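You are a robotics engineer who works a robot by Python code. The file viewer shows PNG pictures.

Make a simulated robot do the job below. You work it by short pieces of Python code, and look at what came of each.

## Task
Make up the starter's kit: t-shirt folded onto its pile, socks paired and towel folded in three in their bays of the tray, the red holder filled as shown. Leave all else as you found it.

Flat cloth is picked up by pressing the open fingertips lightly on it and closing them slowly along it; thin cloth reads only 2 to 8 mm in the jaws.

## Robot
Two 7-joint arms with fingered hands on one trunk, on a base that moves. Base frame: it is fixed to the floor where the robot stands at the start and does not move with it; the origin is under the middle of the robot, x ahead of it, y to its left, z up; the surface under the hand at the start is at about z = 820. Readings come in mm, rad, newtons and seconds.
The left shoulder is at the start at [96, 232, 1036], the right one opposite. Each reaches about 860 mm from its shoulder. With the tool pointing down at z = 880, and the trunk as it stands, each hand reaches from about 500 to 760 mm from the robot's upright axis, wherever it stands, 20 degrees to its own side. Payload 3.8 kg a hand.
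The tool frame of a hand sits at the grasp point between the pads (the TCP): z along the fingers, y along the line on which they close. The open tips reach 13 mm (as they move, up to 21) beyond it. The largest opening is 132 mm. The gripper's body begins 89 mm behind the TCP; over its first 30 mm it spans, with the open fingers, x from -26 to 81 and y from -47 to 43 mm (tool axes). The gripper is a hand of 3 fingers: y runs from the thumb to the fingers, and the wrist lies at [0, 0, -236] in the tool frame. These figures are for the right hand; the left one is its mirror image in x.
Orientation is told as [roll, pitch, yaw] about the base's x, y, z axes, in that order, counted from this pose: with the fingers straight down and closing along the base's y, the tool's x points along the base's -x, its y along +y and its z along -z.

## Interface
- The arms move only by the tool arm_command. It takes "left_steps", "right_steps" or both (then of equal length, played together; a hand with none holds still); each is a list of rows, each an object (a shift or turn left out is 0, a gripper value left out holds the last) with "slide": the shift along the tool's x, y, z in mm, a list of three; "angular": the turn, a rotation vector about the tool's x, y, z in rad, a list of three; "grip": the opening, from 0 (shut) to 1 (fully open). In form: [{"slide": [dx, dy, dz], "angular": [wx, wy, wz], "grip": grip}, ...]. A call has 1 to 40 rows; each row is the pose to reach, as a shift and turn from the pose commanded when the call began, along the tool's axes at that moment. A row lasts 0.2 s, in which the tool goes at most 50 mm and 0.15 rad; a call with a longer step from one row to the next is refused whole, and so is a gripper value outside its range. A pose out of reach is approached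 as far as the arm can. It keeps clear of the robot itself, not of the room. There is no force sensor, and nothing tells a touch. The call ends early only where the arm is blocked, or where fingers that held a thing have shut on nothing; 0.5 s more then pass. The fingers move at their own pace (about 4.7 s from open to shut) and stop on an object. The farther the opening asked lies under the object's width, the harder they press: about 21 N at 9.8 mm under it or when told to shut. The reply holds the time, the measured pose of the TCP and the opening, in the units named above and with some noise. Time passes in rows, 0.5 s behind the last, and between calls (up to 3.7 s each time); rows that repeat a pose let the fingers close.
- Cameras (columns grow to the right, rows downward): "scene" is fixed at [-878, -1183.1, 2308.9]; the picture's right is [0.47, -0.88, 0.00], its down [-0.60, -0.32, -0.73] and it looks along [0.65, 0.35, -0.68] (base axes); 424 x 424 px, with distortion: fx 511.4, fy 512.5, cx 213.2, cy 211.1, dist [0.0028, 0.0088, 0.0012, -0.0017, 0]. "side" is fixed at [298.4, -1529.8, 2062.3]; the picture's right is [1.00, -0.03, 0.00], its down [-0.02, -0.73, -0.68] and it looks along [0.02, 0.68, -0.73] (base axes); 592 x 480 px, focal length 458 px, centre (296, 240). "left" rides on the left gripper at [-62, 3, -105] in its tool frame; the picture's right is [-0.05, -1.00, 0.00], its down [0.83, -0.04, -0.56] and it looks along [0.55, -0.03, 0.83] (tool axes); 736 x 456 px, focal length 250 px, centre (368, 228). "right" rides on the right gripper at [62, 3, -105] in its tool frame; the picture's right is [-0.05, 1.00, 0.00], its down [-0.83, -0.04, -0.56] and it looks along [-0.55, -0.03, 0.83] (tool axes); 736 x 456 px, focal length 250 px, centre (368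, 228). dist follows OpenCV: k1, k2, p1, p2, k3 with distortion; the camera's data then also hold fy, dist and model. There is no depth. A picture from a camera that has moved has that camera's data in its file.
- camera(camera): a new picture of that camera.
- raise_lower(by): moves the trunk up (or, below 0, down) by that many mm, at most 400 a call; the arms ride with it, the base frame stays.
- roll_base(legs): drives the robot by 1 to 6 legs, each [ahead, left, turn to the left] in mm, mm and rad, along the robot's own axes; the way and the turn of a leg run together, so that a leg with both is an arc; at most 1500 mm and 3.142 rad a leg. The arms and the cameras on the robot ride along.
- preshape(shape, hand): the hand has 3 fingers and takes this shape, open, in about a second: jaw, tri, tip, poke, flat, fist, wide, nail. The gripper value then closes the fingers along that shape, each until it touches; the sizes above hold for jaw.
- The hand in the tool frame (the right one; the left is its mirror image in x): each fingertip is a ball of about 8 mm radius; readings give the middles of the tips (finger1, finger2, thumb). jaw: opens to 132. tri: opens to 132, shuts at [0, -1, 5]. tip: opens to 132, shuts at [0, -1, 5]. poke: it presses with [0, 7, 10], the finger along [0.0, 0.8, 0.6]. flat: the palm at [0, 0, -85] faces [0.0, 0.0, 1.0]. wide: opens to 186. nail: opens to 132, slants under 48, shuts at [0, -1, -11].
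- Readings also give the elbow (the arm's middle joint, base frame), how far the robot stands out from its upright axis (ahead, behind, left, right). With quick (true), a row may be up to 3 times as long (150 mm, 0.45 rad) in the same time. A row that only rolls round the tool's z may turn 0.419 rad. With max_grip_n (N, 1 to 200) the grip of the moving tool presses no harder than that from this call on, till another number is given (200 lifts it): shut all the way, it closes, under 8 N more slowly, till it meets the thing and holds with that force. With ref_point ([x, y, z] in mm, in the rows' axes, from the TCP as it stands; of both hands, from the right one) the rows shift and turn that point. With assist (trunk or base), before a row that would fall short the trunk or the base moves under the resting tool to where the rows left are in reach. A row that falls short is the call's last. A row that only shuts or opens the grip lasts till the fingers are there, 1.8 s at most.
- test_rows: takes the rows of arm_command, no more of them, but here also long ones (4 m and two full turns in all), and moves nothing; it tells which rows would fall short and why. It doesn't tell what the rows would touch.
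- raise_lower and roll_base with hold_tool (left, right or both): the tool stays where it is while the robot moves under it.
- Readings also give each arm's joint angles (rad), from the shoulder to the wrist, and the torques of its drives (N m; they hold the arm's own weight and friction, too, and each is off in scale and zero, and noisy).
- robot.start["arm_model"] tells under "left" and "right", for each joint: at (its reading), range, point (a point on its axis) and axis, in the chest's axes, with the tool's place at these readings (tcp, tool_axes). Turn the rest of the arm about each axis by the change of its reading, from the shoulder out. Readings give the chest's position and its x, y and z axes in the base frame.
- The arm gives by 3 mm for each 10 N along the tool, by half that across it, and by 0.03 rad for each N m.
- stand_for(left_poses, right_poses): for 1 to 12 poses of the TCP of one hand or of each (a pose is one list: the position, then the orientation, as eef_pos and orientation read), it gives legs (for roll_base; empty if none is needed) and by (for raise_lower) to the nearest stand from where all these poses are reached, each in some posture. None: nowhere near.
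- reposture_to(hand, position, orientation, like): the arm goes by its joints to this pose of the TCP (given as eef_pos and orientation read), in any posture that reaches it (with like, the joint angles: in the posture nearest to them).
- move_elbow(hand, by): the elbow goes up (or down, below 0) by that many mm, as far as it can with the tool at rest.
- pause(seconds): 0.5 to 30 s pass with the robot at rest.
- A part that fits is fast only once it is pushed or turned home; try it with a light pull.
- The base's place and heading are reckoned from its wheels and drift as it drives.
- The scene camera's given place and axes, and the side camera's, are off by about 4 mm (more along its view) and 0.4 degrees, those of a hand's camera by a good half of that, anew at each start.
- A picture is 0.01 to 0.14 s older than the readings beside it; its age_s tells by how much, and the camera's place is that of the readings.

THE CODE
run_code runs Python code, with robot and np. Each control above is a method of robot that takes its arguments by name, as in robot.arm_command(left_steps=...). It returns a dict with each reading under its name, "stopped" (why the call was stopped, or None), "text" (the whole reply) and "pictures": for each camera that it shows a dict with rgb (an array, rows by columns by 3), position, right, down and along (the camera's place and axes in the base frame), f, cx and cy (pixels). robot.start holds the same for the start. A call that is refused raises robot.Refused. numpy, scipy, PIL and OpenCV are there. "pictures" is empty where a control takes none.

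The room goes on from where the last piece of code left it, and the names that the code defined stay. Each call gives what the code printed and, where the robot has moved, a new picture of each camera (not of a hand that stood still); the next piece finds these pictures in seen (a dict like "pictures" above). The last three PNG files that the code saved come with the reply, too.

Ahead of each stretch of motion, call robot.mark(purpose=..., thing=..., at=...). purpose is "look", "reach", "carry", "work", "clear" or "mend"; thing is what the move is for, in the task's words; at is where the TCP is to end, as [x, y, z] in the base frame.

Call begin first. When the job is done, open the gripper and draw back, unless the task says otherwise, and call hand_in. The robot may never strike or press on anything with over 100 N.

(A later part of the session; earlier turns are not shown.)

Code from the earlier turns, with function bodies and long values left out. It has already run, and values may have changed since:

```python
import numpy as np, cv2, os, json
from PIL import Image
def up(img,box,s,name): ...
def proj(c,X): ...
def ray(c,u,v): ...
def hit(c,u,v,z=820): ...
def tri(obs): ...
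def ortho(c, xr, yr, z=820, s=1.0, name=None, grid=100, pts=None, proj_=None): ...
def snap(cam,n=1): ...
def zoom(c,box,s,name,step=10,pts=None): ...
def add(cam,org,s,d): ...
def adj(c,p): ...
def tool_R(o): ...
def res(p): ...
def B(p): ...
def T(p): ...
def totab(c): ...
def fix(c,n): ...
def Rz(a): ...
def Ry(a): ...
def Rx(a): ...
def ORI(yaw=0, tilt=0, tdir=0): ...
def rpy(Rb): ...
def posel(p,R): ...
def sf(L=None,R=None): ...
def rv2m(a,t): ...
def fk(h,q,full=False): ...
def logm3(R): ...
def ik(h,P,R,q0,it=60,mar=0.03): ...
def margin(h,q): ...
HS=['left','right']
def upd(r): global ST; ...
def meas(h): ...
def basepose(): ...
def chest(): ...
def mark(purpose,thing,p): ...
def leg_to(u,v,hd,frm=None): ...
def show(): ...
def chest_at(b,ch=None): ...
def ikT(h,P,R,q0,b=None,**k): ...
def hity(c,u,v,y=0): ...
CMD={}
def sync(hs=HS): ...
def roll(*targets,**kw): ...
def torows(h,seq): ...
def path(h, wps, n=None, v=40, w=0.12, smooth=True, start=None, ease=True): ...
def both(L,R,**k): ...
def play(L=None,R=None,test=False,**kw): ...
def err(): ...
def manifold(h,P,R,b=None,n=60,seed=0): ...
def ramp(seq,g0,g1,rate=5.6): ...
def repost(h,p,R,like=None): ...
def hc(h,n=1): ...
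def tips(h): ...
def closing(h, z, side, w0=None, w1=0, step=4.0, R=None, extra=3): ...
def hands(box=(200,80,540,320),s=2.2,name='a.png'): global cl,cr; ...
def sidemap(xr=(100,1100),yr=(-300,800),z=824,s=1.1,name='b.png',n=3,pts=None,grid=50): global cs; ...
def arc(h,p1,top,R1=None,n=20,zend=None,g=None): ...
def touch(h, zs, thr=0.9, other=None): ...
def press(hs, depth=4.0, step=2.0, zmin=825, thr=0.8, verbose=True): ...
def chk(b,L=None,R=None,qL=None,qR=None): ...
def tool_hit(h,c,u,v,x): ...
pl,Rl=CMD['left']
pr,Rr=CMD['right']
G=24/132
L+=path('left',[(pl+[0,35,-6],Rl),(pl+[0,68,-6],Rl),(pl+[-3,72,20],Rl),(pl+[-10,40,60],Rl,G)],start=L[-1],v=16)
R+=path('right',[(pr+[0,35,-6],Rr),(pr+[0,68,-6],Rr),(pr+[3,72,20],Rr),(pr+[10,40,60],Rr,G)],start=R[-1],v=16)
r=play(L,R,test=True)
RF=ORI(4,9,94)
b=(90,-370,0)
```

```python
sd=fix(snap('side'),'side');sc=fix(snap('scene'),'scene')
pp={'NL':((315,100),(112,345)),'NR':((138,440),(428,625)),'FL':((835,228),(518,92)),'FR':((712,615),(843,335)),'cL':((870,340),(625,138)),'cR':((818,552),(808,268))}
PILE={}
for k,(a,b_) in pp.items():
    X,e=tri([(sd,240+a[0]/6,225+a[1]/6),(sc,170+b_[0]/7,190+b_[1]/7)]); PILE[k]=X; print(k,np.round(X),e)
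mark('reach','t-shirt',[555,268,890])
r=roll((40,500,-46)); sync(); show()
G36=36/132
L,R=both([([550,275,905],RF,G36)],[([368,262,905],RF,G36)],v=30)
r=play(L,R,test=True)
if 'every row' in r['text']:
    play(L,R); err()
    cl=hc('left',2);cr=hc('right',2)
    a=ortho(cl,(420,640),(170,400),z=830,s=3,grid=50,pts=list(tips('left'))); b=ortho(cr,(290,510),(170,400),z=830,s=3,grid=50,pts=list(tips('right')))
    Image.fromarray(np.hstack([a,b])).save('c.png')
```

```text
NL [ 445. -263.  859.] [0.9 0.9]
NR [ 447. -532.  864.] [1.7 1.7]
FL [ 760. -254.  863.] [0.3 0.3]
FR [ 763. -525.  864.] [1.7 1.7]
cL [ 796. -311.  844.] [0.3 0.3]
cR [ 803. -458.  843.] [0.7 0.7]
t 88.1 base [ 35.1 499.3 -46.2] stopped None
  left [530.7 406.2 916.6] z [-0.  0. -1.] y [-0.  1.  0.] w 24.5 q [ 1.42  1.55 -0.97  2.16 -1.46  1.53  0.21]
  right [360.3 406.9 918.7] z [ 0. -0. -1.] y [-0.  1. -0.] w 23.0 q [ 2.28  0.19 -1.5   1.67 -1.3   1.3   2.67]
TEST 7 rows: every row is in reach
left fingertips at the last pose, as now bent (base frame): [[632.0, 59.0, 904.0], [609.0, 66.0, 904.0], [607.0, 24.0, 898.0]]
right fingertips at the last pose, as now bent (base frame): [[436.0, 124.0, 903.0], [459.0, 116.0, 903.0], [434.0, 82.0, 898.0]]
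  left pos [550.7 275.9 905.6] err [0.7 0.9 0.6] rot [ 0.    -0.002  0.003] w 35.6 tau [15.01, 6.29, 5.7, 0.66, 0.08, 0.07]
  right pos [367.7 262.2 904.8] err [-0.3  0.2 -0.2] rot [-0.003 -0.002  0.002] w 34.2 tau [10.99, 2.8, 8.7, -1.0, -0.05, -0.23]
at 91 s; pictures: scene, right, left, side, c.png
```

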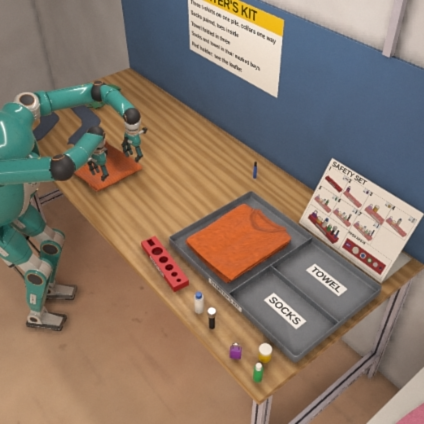

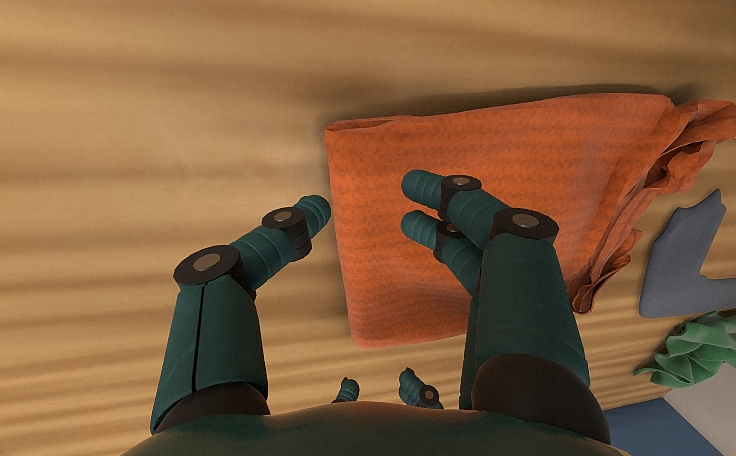

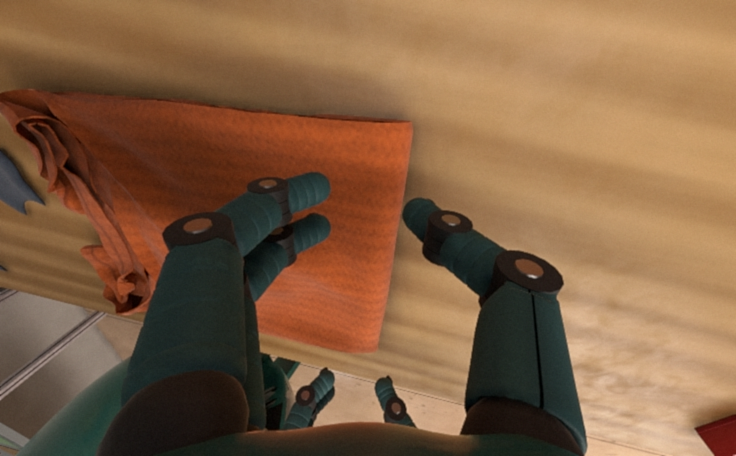

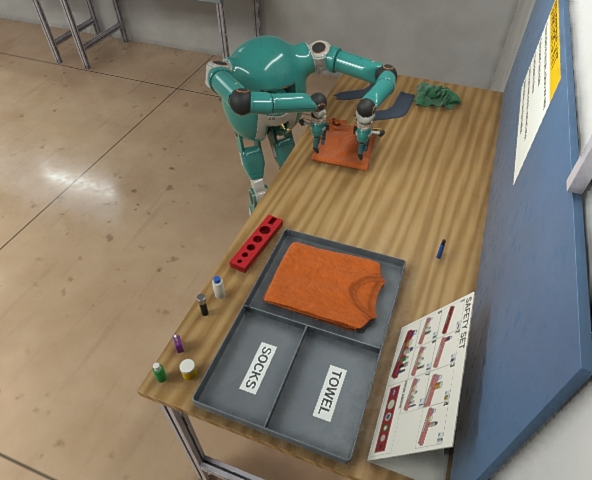

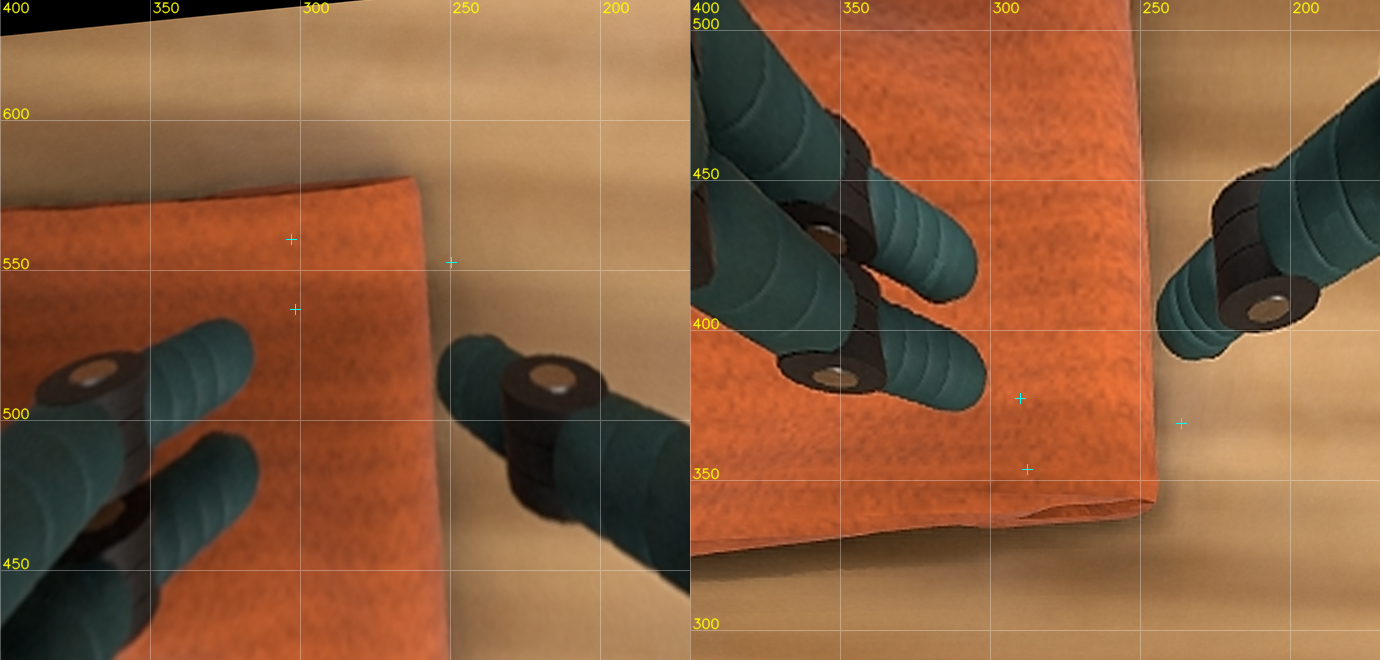

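```python
mark('reach','t-shirt',[551,275,841])
L,R=both([([551,275,848],)],[([366,261,851],)],v=25)
play(L,R)
d=press(HS,4.0,step=4.0); print(d); err(); hands(name='b.png')
L=closing('left',CMD['left'][0][2]-1.5,1,step=4,w1=6,extra=0);R=closing('right',CMD['right'][0][2]-1.5,1,step=4,w1=6,extra=0)
L+=[(L[-1][0],L[-1][1],0)]*4;R+=[(R[-1][0],R[-1][1],0)]*4
play(L,R); err()
mark('carry','t-shirt',[551,305,885])
L,R=both([(CMD['left'][0]+[0,3,22],),(CMD['left'][0]+[0,14,50],)],[(CMD['right'][0]+[0,3,22],),(CMD['right'][0]+[0,14,50],)],v=16)
play(L,R); err(); hands()
```

```text
left 844.0 e 0.3   right 847.0 e -0.2
   left 840.0 e 1.0   right 843.0 e 0.1
   left 837.0 e 3.3   right 839.0 e 3.5
   left 836.3 e 4.2   right 839.0 e 3.4
   left 836.3 e 4.3   right 838.4 e 4.1
{'left': np.float64(840.5999999999999), 'right': np.float64(842.4999999999999)}
  left pos [551.  275.6 840.6] err [-0.   0.6  4.3] rot [-0.005 -0.004  0.003] w 36.4 tau [10.95, 5.76, 3.46, 1.72, 0.16, -0.33]
  right pos [365.7 261.3 842.5] err [-0.3  0.3  4.1] rot [-0.007 -0.003  0.002] w 36.0 tau [8.65, 1.81, 4.87, -0.4, -0.22, -0.28]
  left pos [549.2 289.1 839.8] err [-0.7 -0.7  5. ] rot [-0.003 -0.003  0.003] w 15.1 tau [10.21, 6.52, 2.47, 0.48, -0.1, 0.12]
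  right pos [365.  275.7 841.2] err [ 0.  -0.1  4.3] rot [-0.003 -0.007  0.001] w 15.8 tau [7.46, 1.29, 4.05, 0.37, 0.14, -0.02]
  left pos [549.9 305.4 885.7] err [-0.1  1.6  0.9] rot [-0.002 -0.002  0.003] w 12.2 tau [14.78, 6.53, 5.38, 0.35, -0.06, 0.13]
  right pos [365.3 289.5 887. ] err [ 0.3 -0.2  0.1] rot [-0.     0.002  0.001] w 13.7 tau [10.09, 2.94, 8.58, -0.87, 0.02, -0.19]
at 99 s; pictures: scene, right, left, side, b.png, a.png
```

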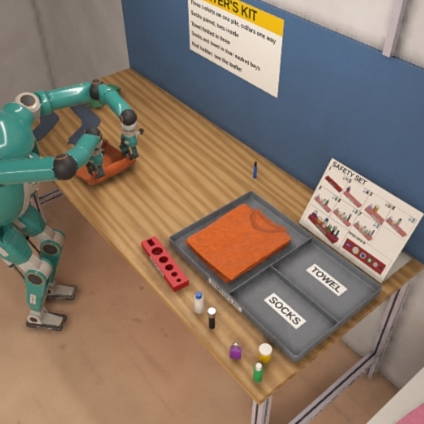

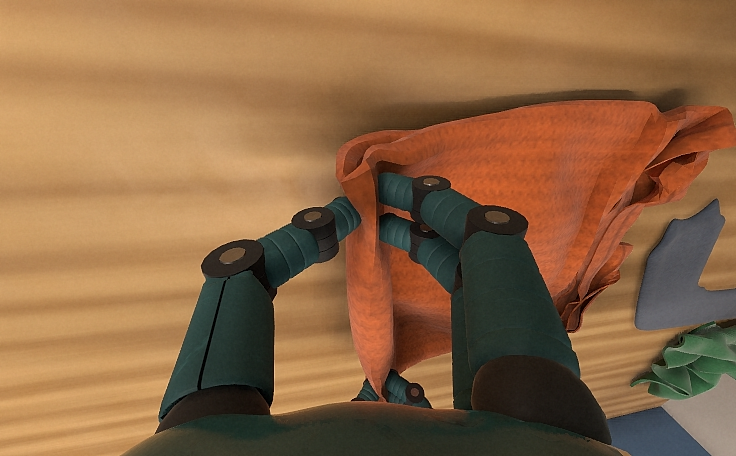

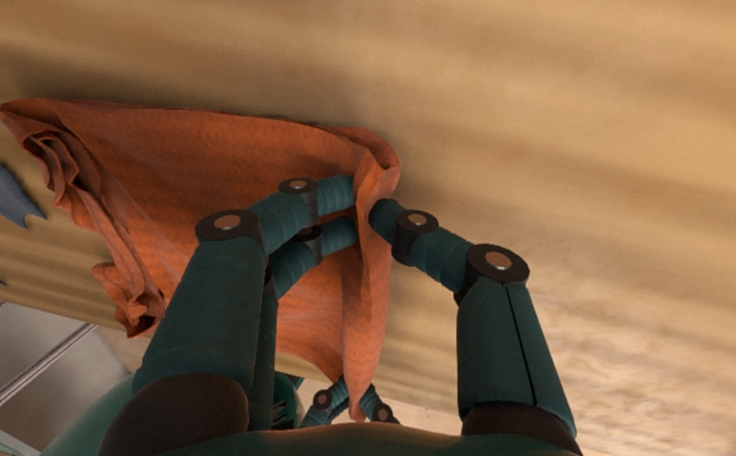

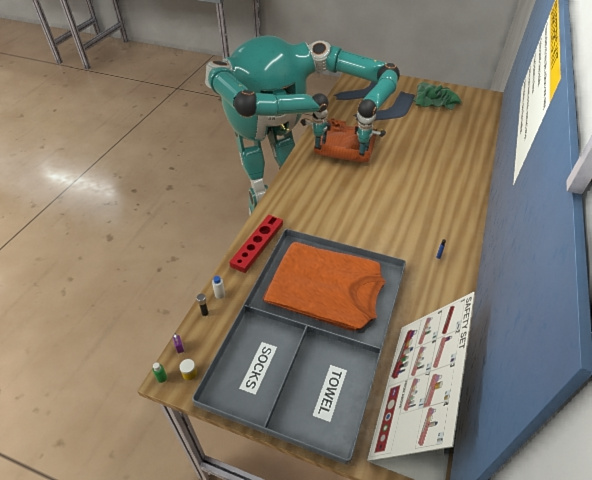

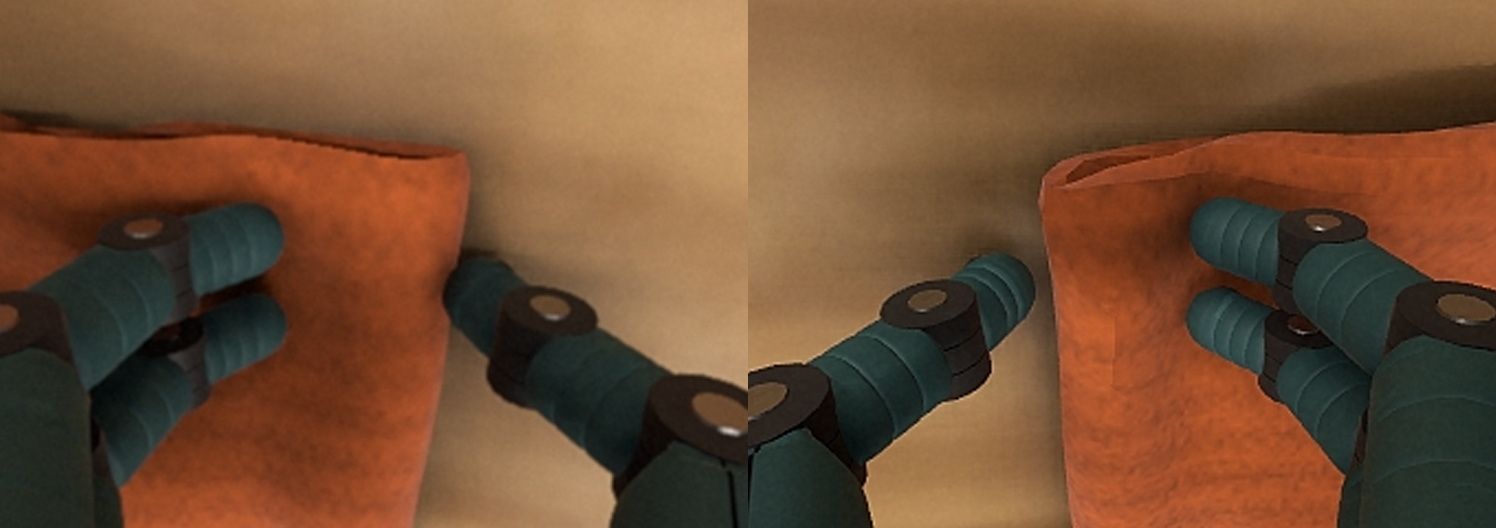

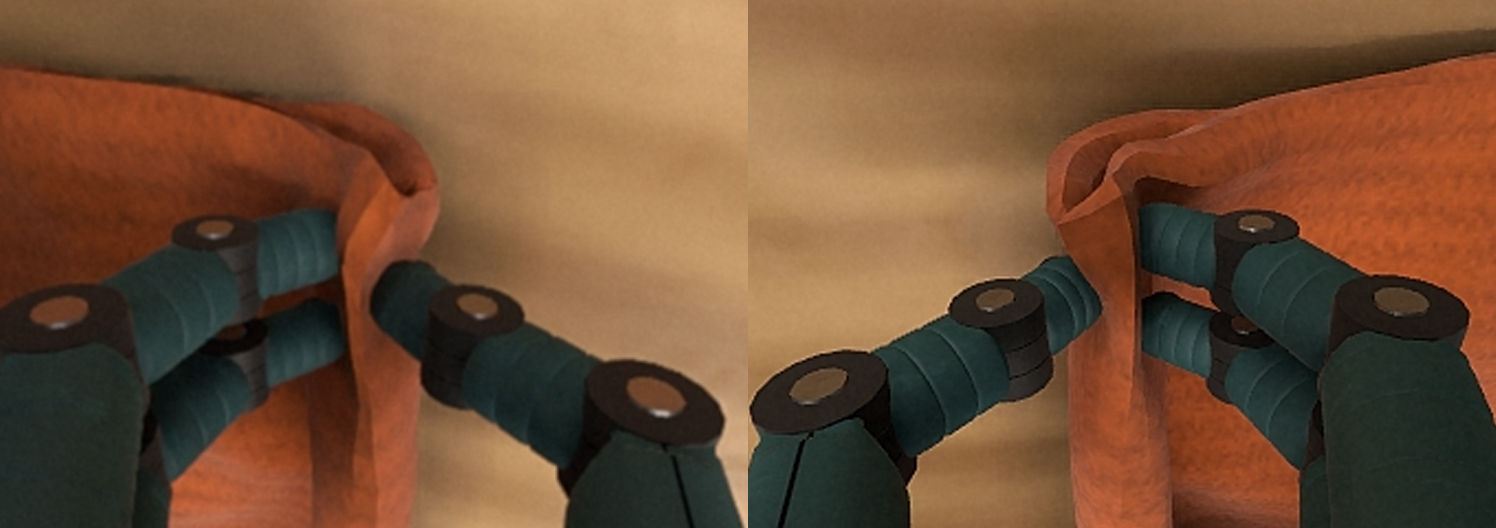

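```python
def pair(c,ang,sp,tilt=0,tdir=0,yaw=None):
    d=np.array([np.cos(np.radians(ang)),np.sin(np.radians(ang)),0]); c=np.array(c,float)
    R=ORI(ang if yaw is None else yaw,tilt,tdir)
    return (c+d*sp/2,R),(c-d*sp/2,R)
SP=187
W=[pair([462,335,1000],5,SP,0),pair([462,335,1130],8,SP,10,-60),pair([440,250,1225],24,SP,25,-55),pair([400,125,1265],44,SP,35,-46)]
L,R=both([w[0] for w in W],[w[1] for w in W],v=28)
r=play(L,R,test=True)
if 'every row' in r['text']:
    mark('carry','t-shirt',L[-1][0]); play(L,R); err()
    zoom(fix(snap('side',3),'side'),(230,20,430,200),5,'a.png',0)
```

```text
TEST 24 rows: every row is in reach
left fingertips at the last pose, as now bent (base frame): [[514.0, 7.0, 1256.0], [491.0, -2.0, 1256.0], [508.0, -11.0, 1270.0]]
right fingertips at the last pose, as now bent (base frame): [[317.0, -70.0, 1255.0], [339.0, -61.0, 1255.0], [334.0, -80.0, 1270.0]]
  left pos [ 467.6  191.2 1265.1] err [0.4 1.2 0.1] rot [-0.004 -0.     0.002] w 10.4 tau [12.66, 2.87, 5.03, -2.02, -0.54, -0.3]
  right pos [ 333.    60.1 1264.7] err [ 0.3  0.1 -0.3] rot [-0.001 -0.001 -0.003] w 13.0 tau [8.84, 1.15, 6.69, -2.5, -0.78, -0.29]
at 105 s; pictures: scene, right, left, side, a.png
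```

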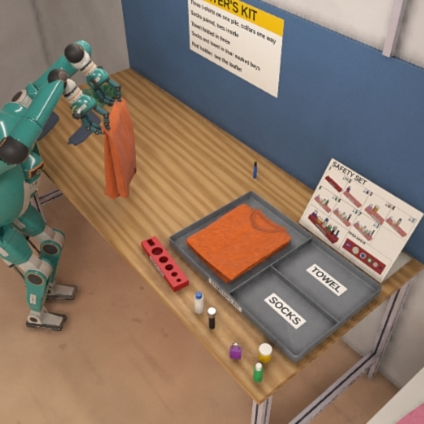

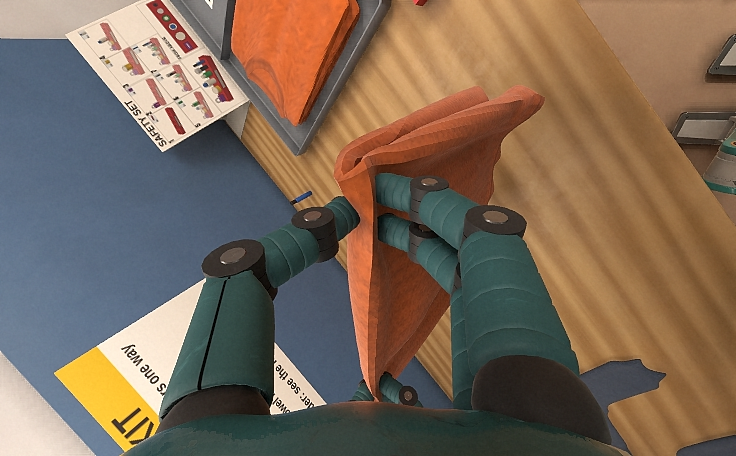

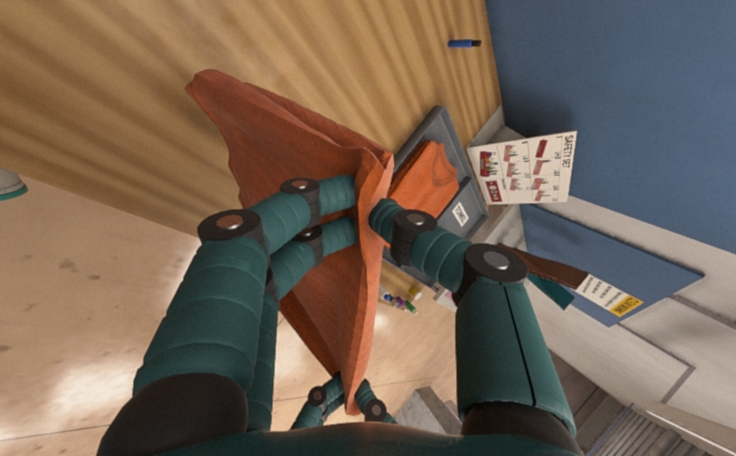

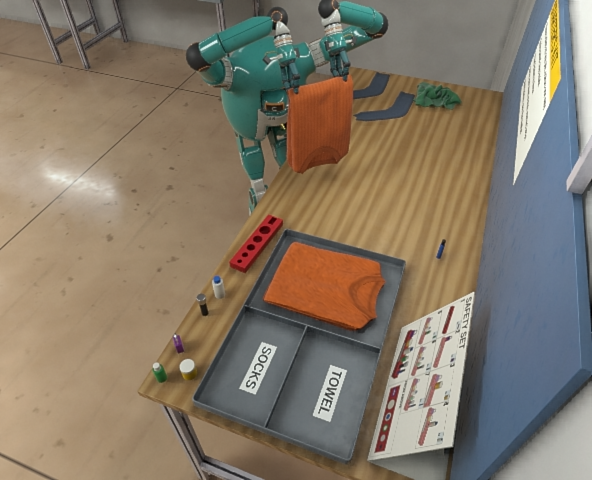

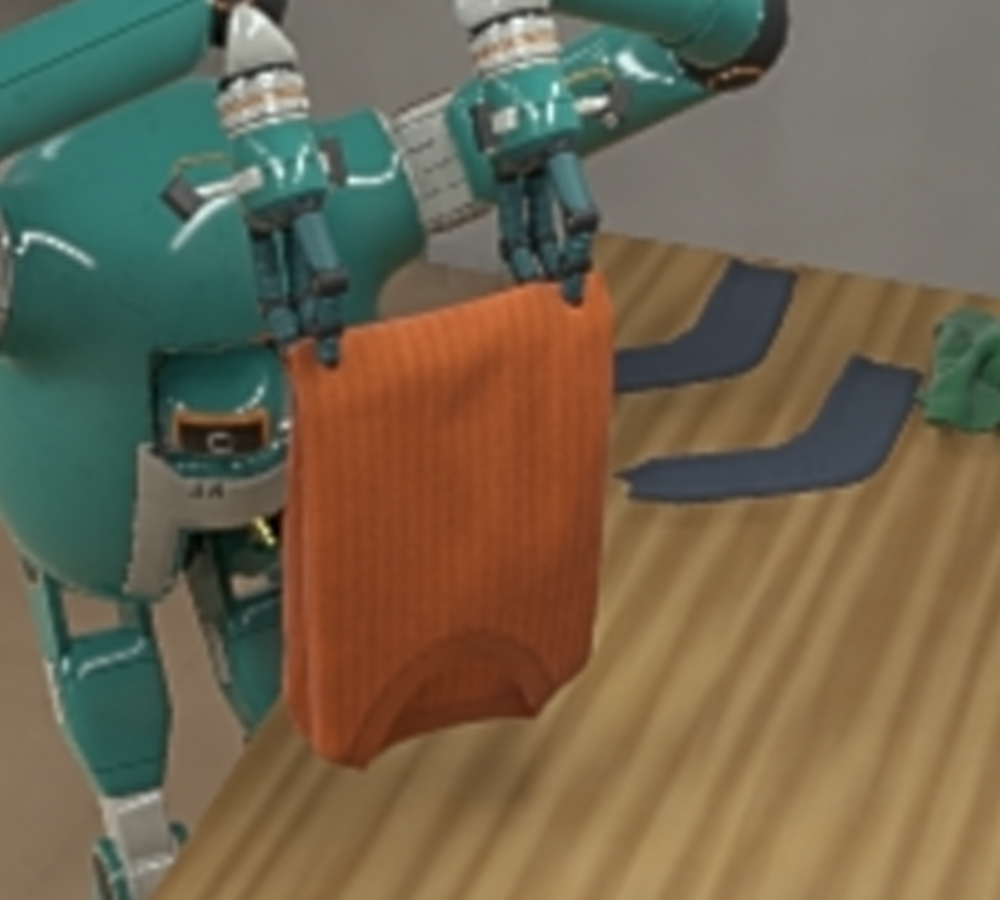

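```python
mark('carry','t-shirt',[530,-300,1265])
r=roll((15,-394,0)); sync(); show()
upd(robot.pause(seconds=0.5))
sd=fix(snap('side',3),'side');sc=fix(snap('scene',3),'scene')
zoom(sd,(240,100,440,340),4,'a.png',10,pts=list(tips('left'))+list(tips('right')));zoom(sc,(150,110,330,300),5,'b.png',10,pts=list(tips('left'))+list(tips('right')))
cl=hc('left',2);cr=hc('right',2)
a=ortho(cl,(350,900),(-620,-170),z=862,s=1.5,grid=50,pts=list(PILE.values())); b=ortho(cr,(350,900),(-620,-170),z=862,s=1.5,grid=50,pts=list(PILE.values()))
Image.fromarray(np.hstack([a,b])).save('c.png')
```

```text
t 112.6 base [ 6.200e+00 -4.057e+02  1.000e-01] stopped None
  left [ 522.5 -305.4 1264.9] z [ 0.58 -0.   -0.82] y [-0.82 -0.   -0.58] w 10.4 q [ 2.45  1.03 -1.17  1.66 -1.52  1.77  1.18]
  right [ 522.2 -493.4 1264.6] z [ 0.58 -0.   -0.82] y [-0.82  0.   -0.58] w 13.0 q [ 2.51  1.01 -1.25  1.64 -1.49  1.72  1.19]
at 113 s; pictures: scene, right, left, side, a.png, b.png, c.png
```

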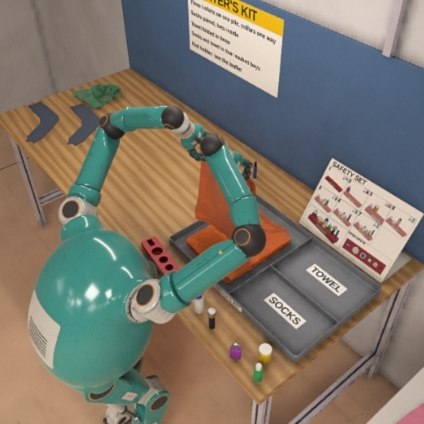

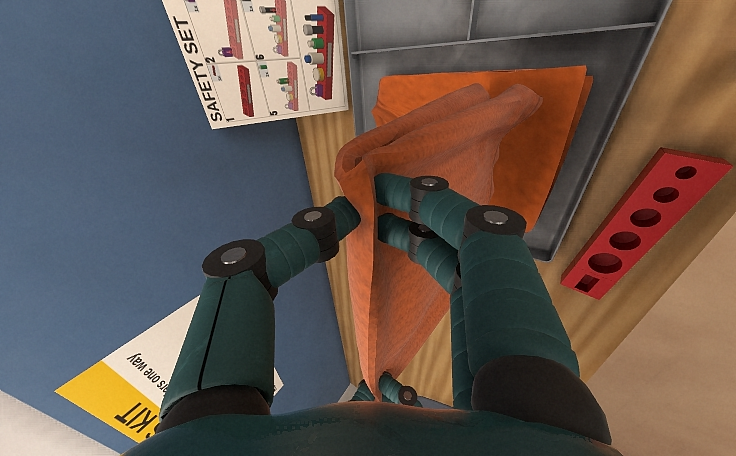

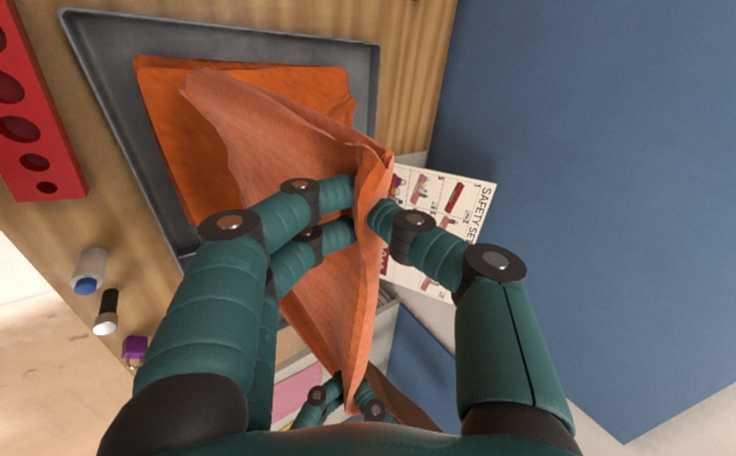

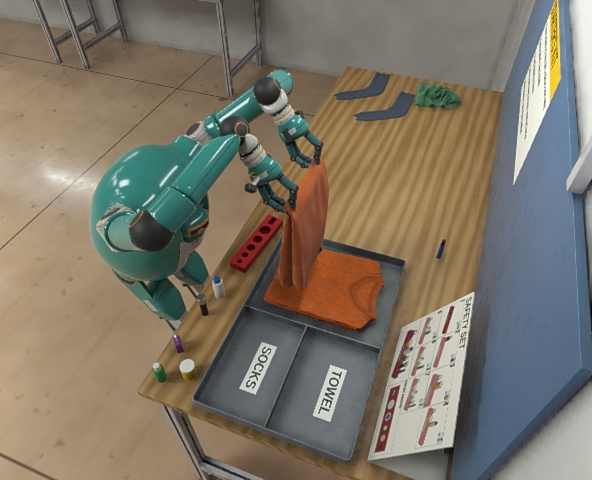

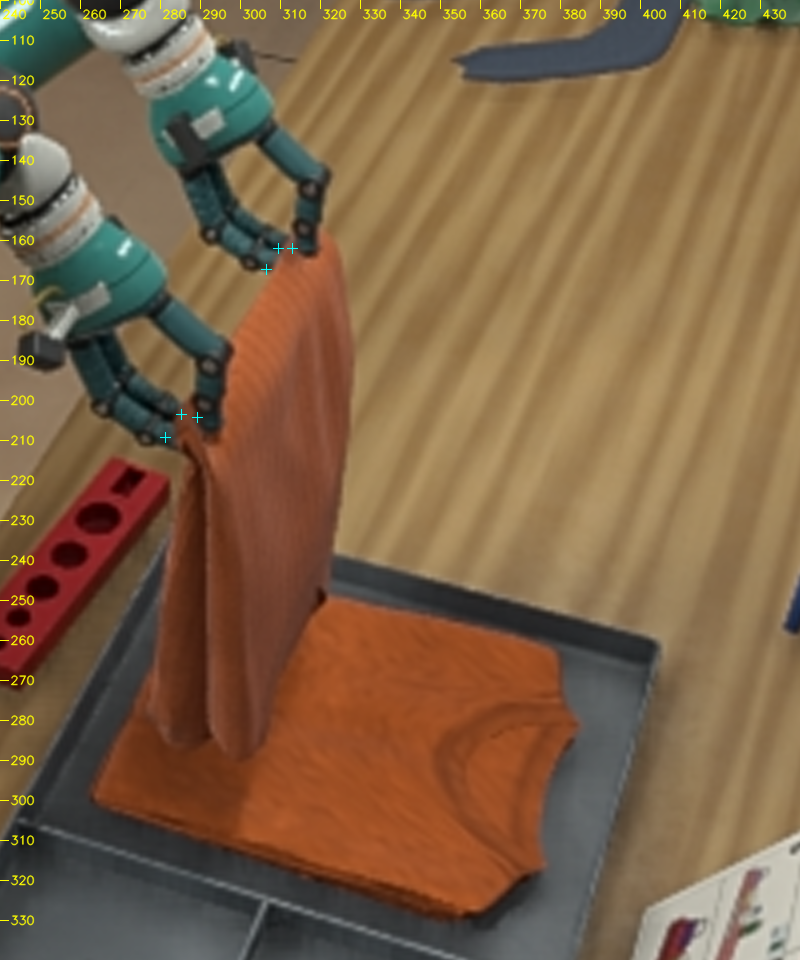

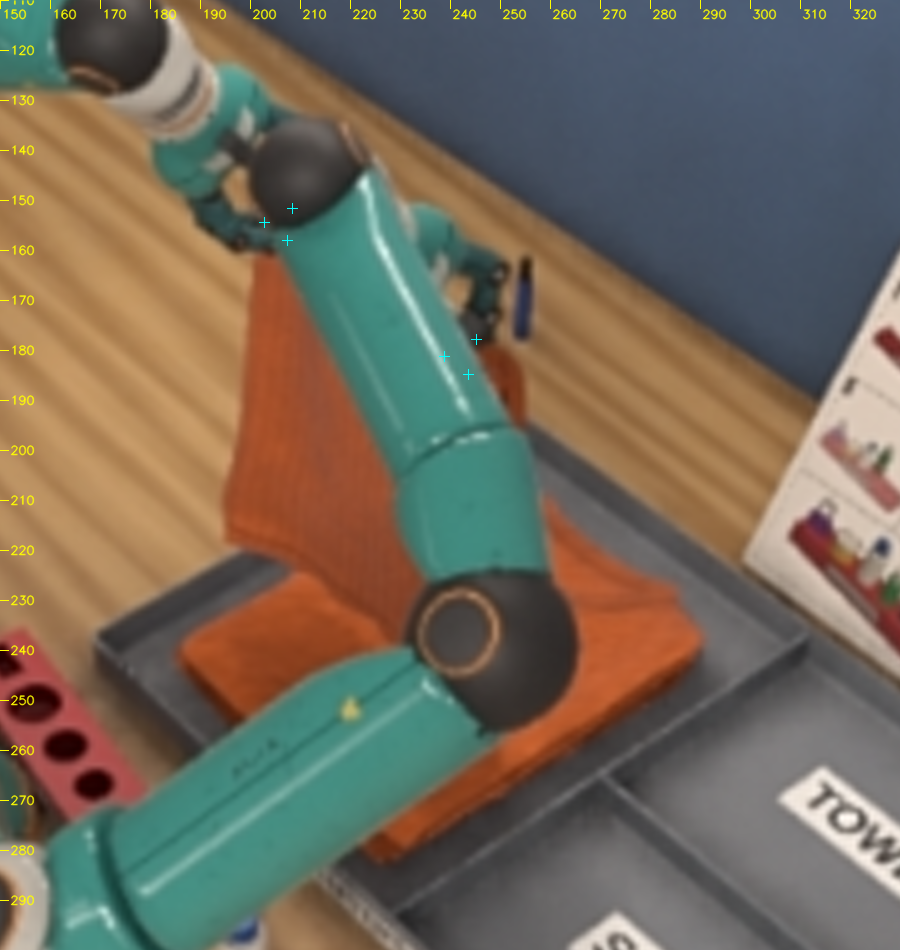

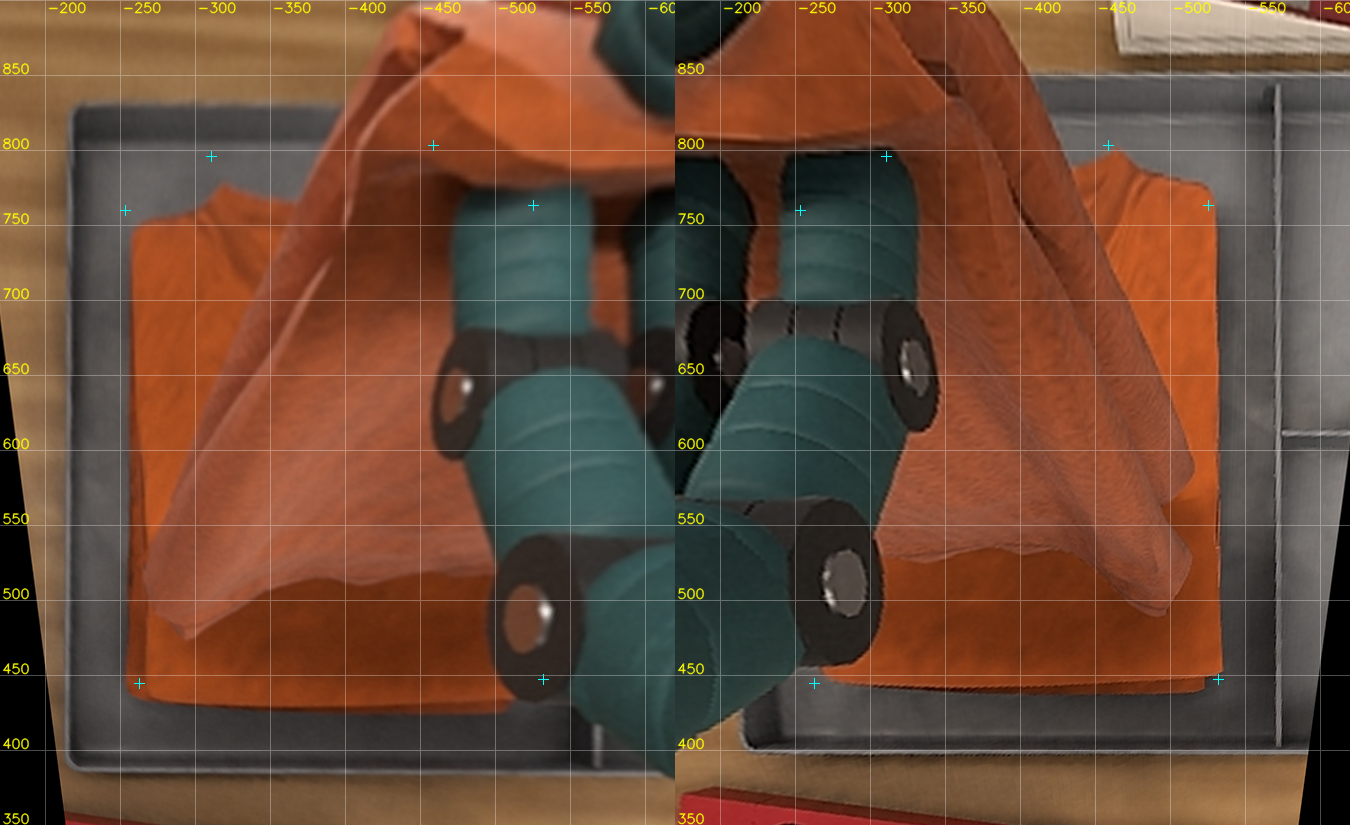

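```python
zoom(cr,(400,50,600,200),6,'a.png',10); zoom(sd,(265,245,335,300),14,'b.png',5)
off=np.array([6,0,0])
sdo=dict(sd); sdo['position']=sd['position']-off
for nm,a,b_ in [('front low corner',(296.5,289),(483,88)),('hem low corner',(283,287),(535,92))]:
    print(nm,tri([(sdo,*a),(cr,*b_)]))
sco=dict(sc); sco['position']=sc['position']-off
print('hem left',tri([(sco,195.5,217),(cl,188,85)]))
for zz,tl in [(1230,50),(1170,45),(1170,50)]:
    w=pair([790,-397,zz],90,SP,tl,0); play([w[0]+(None,)],[w[1]+(None,)],test=True)
```

```text
front low corner (array([ 553.51372915, -517.87412676,  952.05020162]), array([1.3, 1.3]))
hem low corner (array([ 499.3061052 , -507.37866508,  921.5851174 ]), array([3.5, 3.5]))
hem left (array([ 480.35687951, -277.82732548,  965.11618186]), array([1.2, 1.2]))
TEST 1 rows: every row is in reach
left fingertips at the last pose, as now bent (base frame): [[613.0, -573.0, 1219.0], [604.0, -595.0, 1219.0], [618.0, -588.0, 1235.0]]
right fingertips at the last pose, as now bent (base frame): [[531.0, -767.0, 1220.0], [541.0, -745.0, 1219.0], [547.0, -760.0, 1236.0]]
TEST 1 rows: every row is in reach
left fingertips at the last pose, as now bent (base frame): [[612.0, -572.0, 1159.0], [603.0, -594.0, 1159.0], [618.0, -588.0, 1174.0]]
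right fingertips at the last pose, as now bent (base frame): [[530.0, -766.0, 1160.0], [540.0, -744.0, 1159.0], [548.0, -761.0, 1176.0]]
TEST 1 rows: every row is in reach
left fingertips at the last pose, as now bent (base frame): [[613.0, -573.0, 1159.0], [604.0, -595.0, 1159.0], [618.0, -588.0, 1175.0]]
right fingertips at the last pose, as now bent (base frame): [[531.0, -767.0, 1160.0], [541.0, -745.0, 1159.0], [547.0, -760.0, 1176.0]]
at 113 s; pictures: scene, side, a.png, b.png
```

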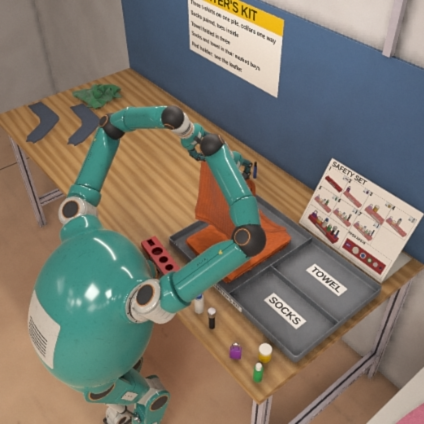

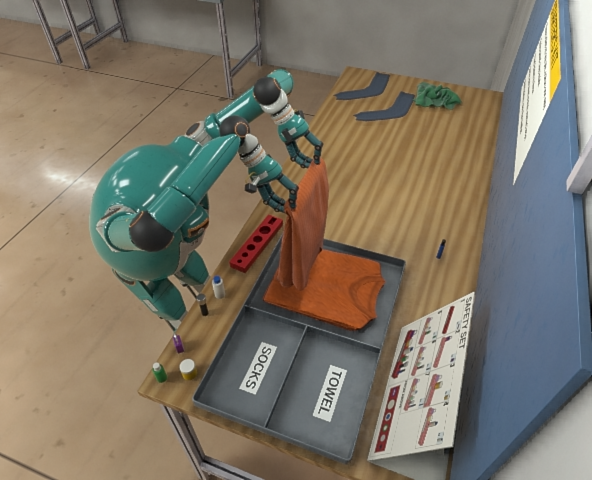

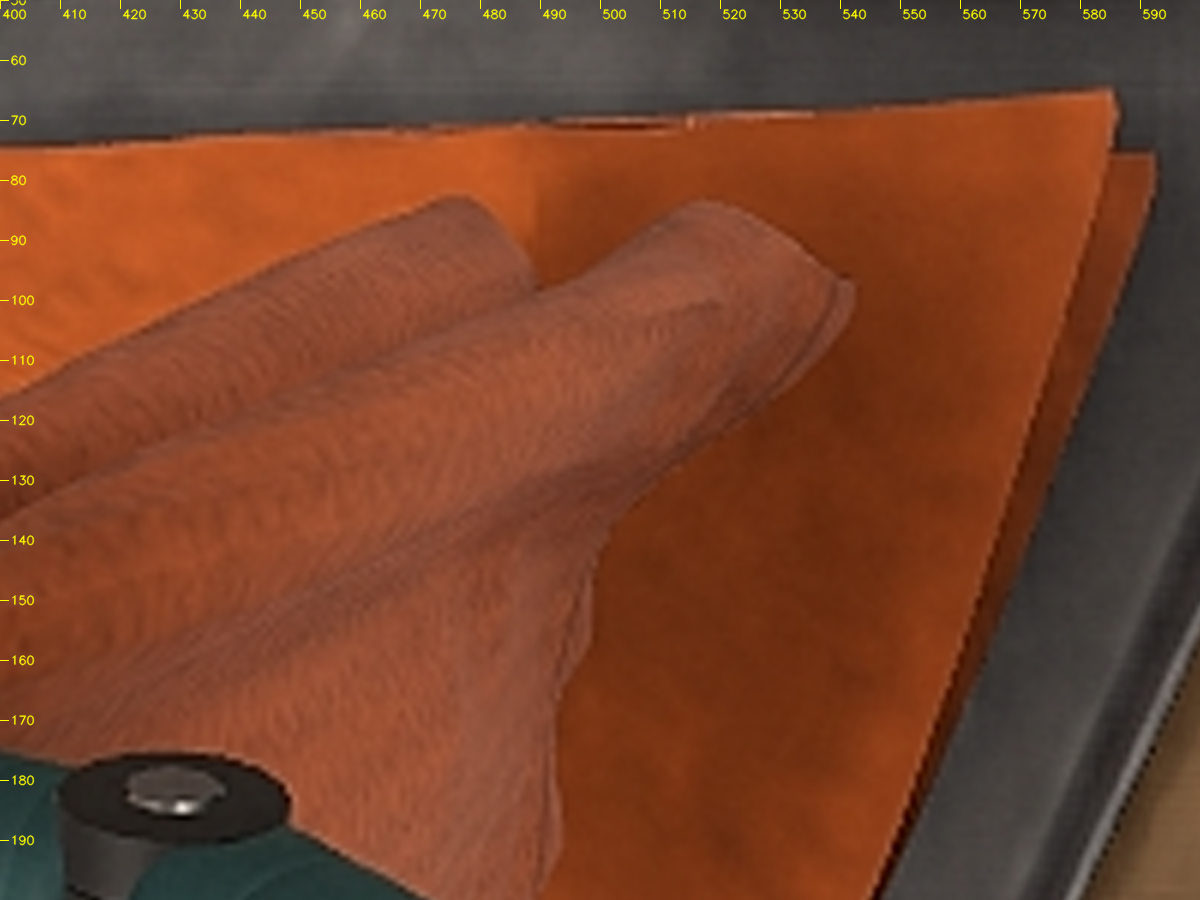

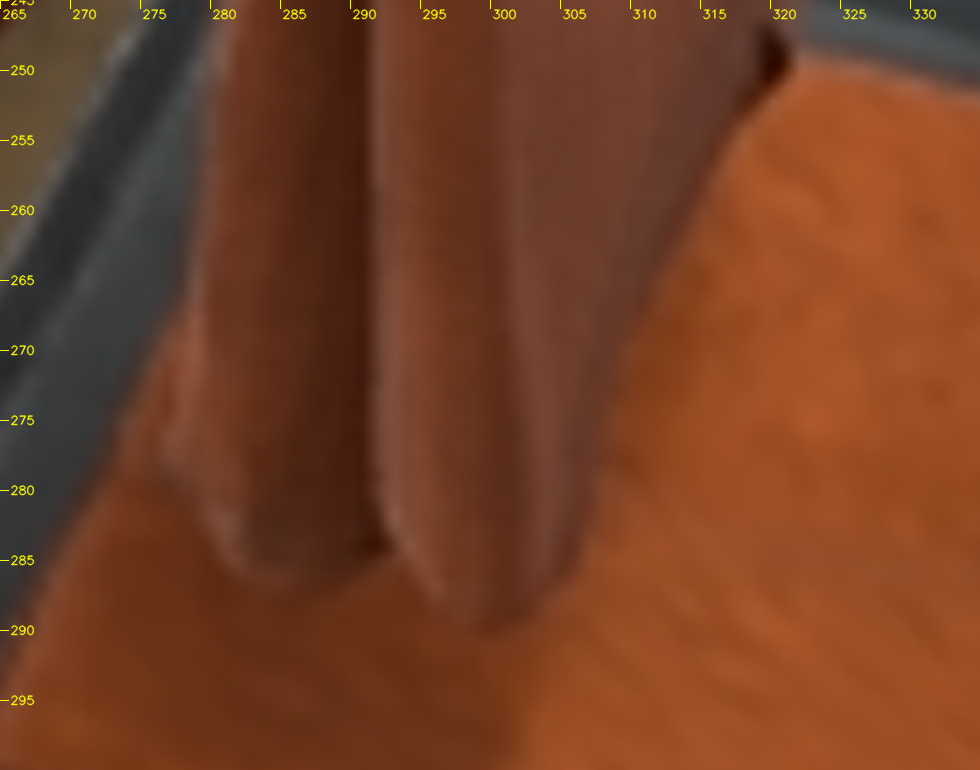

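```python
VC=-396
W=[pair([700,VC,1250],90,SP,42,0),pair([780,VC,1225],90,SP,47,0),pair([792,VC,1198],90,SP,47,0)]
L,R=both([w[0] for w in W],[w[1] for w in W],v=24)
W2=[pair([768,VC,1172],90,SP,46,0),pair([685,VC,1132],90,SP,44,0),pair([600,VC,1066],90,SP,42,0)]
L2=path('left',[w[0] for w in W2],start=L[-1],n=13);R2=path('right',[w[1] for w in W2],start=R[-1],n=13)
W3=[pair([528,VC,995],90,SP,38,0),pair([485,VC,935],90,SP,33,0),pair([460,VC,895],90,SP,30,0),pair([420,VC,900],90,SP,22,0)]
r=play(L+L2+[w[0]+(None,) for w in W3],R+R2+[w[1]+(None,) for w in W3],test=True)
if 'every row' in r['text']:
    mark('carry','t-shirt',[460,VC+SP/2,895])
    play(L+[L[-1]]+L2,R+[R[-1]]+R2); err()
    sd=fix(snap('side',3),'side'); zoom(sd,(260,170,430,350),5,'a.png',0)
```

```text
TEST 32 rows: every row is in reach
left fingertips at the last pose, as now bent (base frame): [[267.0, -427.0, 892.0], [258.0, -449.0, 892.0], [278.0, -445.0, 901.0]]
right fingertips at the last pose, as now bent (base frame): [[186.0, -621.0, 893.0], [196.0, -599.0, 892.0], [208.0, -618.0, 902.0]]
  left pos [ 599.9 -303.1 1065.5] err [-0.1 -0.6 -0.5] rot [-0.    -0.004 -0.001] w 10.4 tau [15.65, 4.11, 5.67, -1.15, -0.56, -0.01]
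  right pos [ 599.8 -490.4 1065.2] err [-0.2 -0.9 -0.8] rot [-0.002  0.001  0.001] w 12.6 tau [10.61, 2.1, 8.9, -1.97, -0.74, -0.02]
at 120 s; pictures: scene, right, left, side, a.png
```

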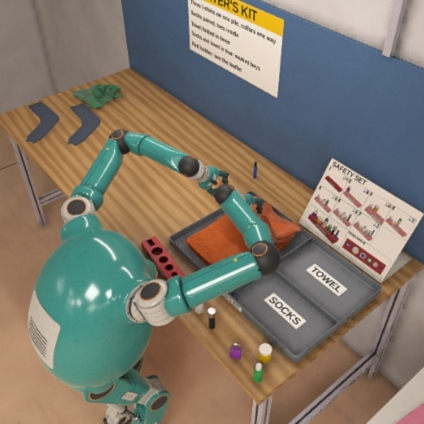

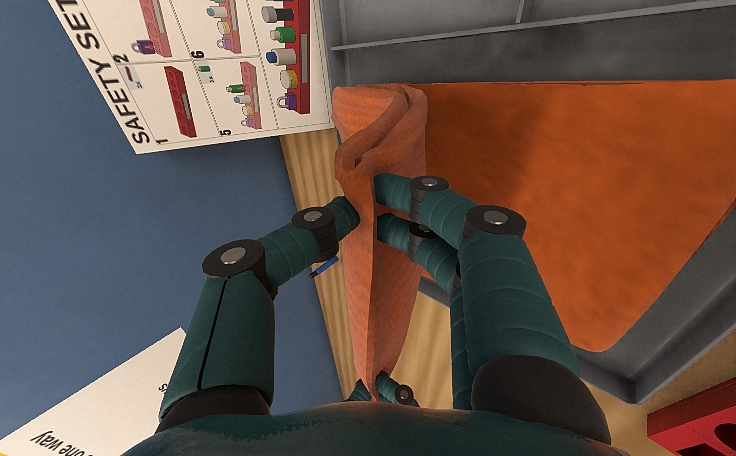

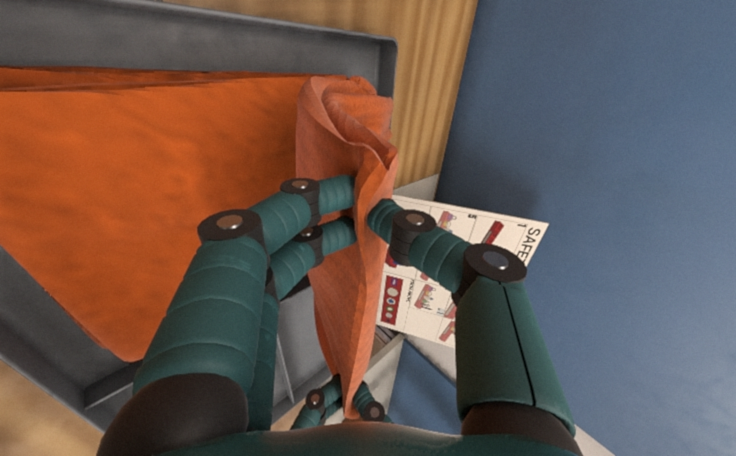

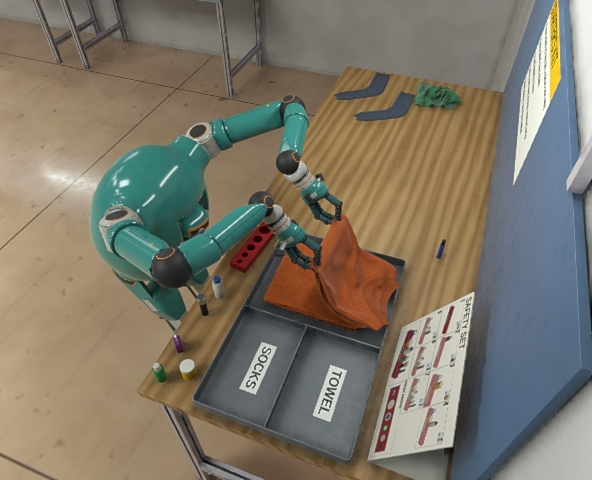

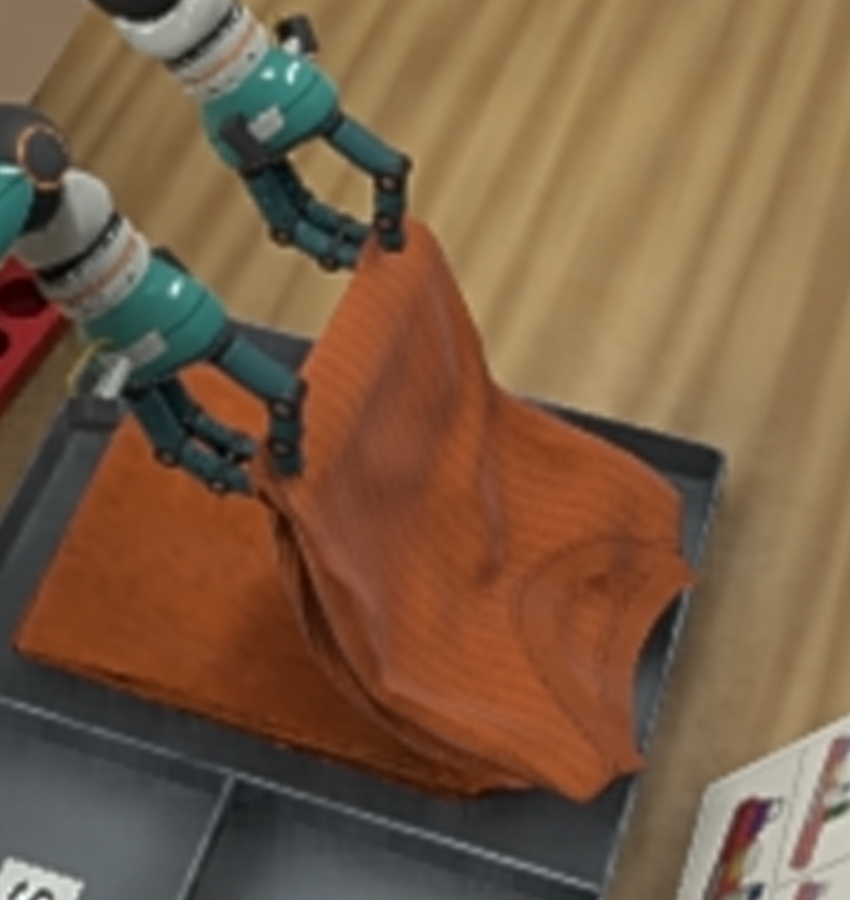

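```python
W3=[pair([515,VC,1005],90,SP,38,0),pair([474,VC,945],90,SP,33,0),pair([456,VC,900],90,SP,30,0)]
L,R=both([w[0] for w in W3],[w[1] for w in W3],v=20)
play(L,R); err()
sd=fix(snap('side',3),'side'); zoom(sd,(240,200,420,350),5,'a.png',0)
ortho(sd,(370,880),(-620,-170),z=878,s=2,grid=50,name='b.png',pts=[PILE[k] for k in PILE]);
```

```text
left pos [ 455.2 -303.2  900.2] err [-0.8 -0.7  0.2] rot [ 0.002  0.002 -0.001] w 8.6 tau [12.25, 4.61, 4.62, 0.78, -0.37, 0.01]
  right pos [ 456.1 -489.6  899.3] err [ 0.1 -0.1 -0.7] rot [ 0.004  0.002 -0.   ] w 12.6 tau [8.56, 2.31, 7.55, -0.62, -0.32, -0.06]
at 124 s; pictures: scene, right, left, side, a.png, b.png
```

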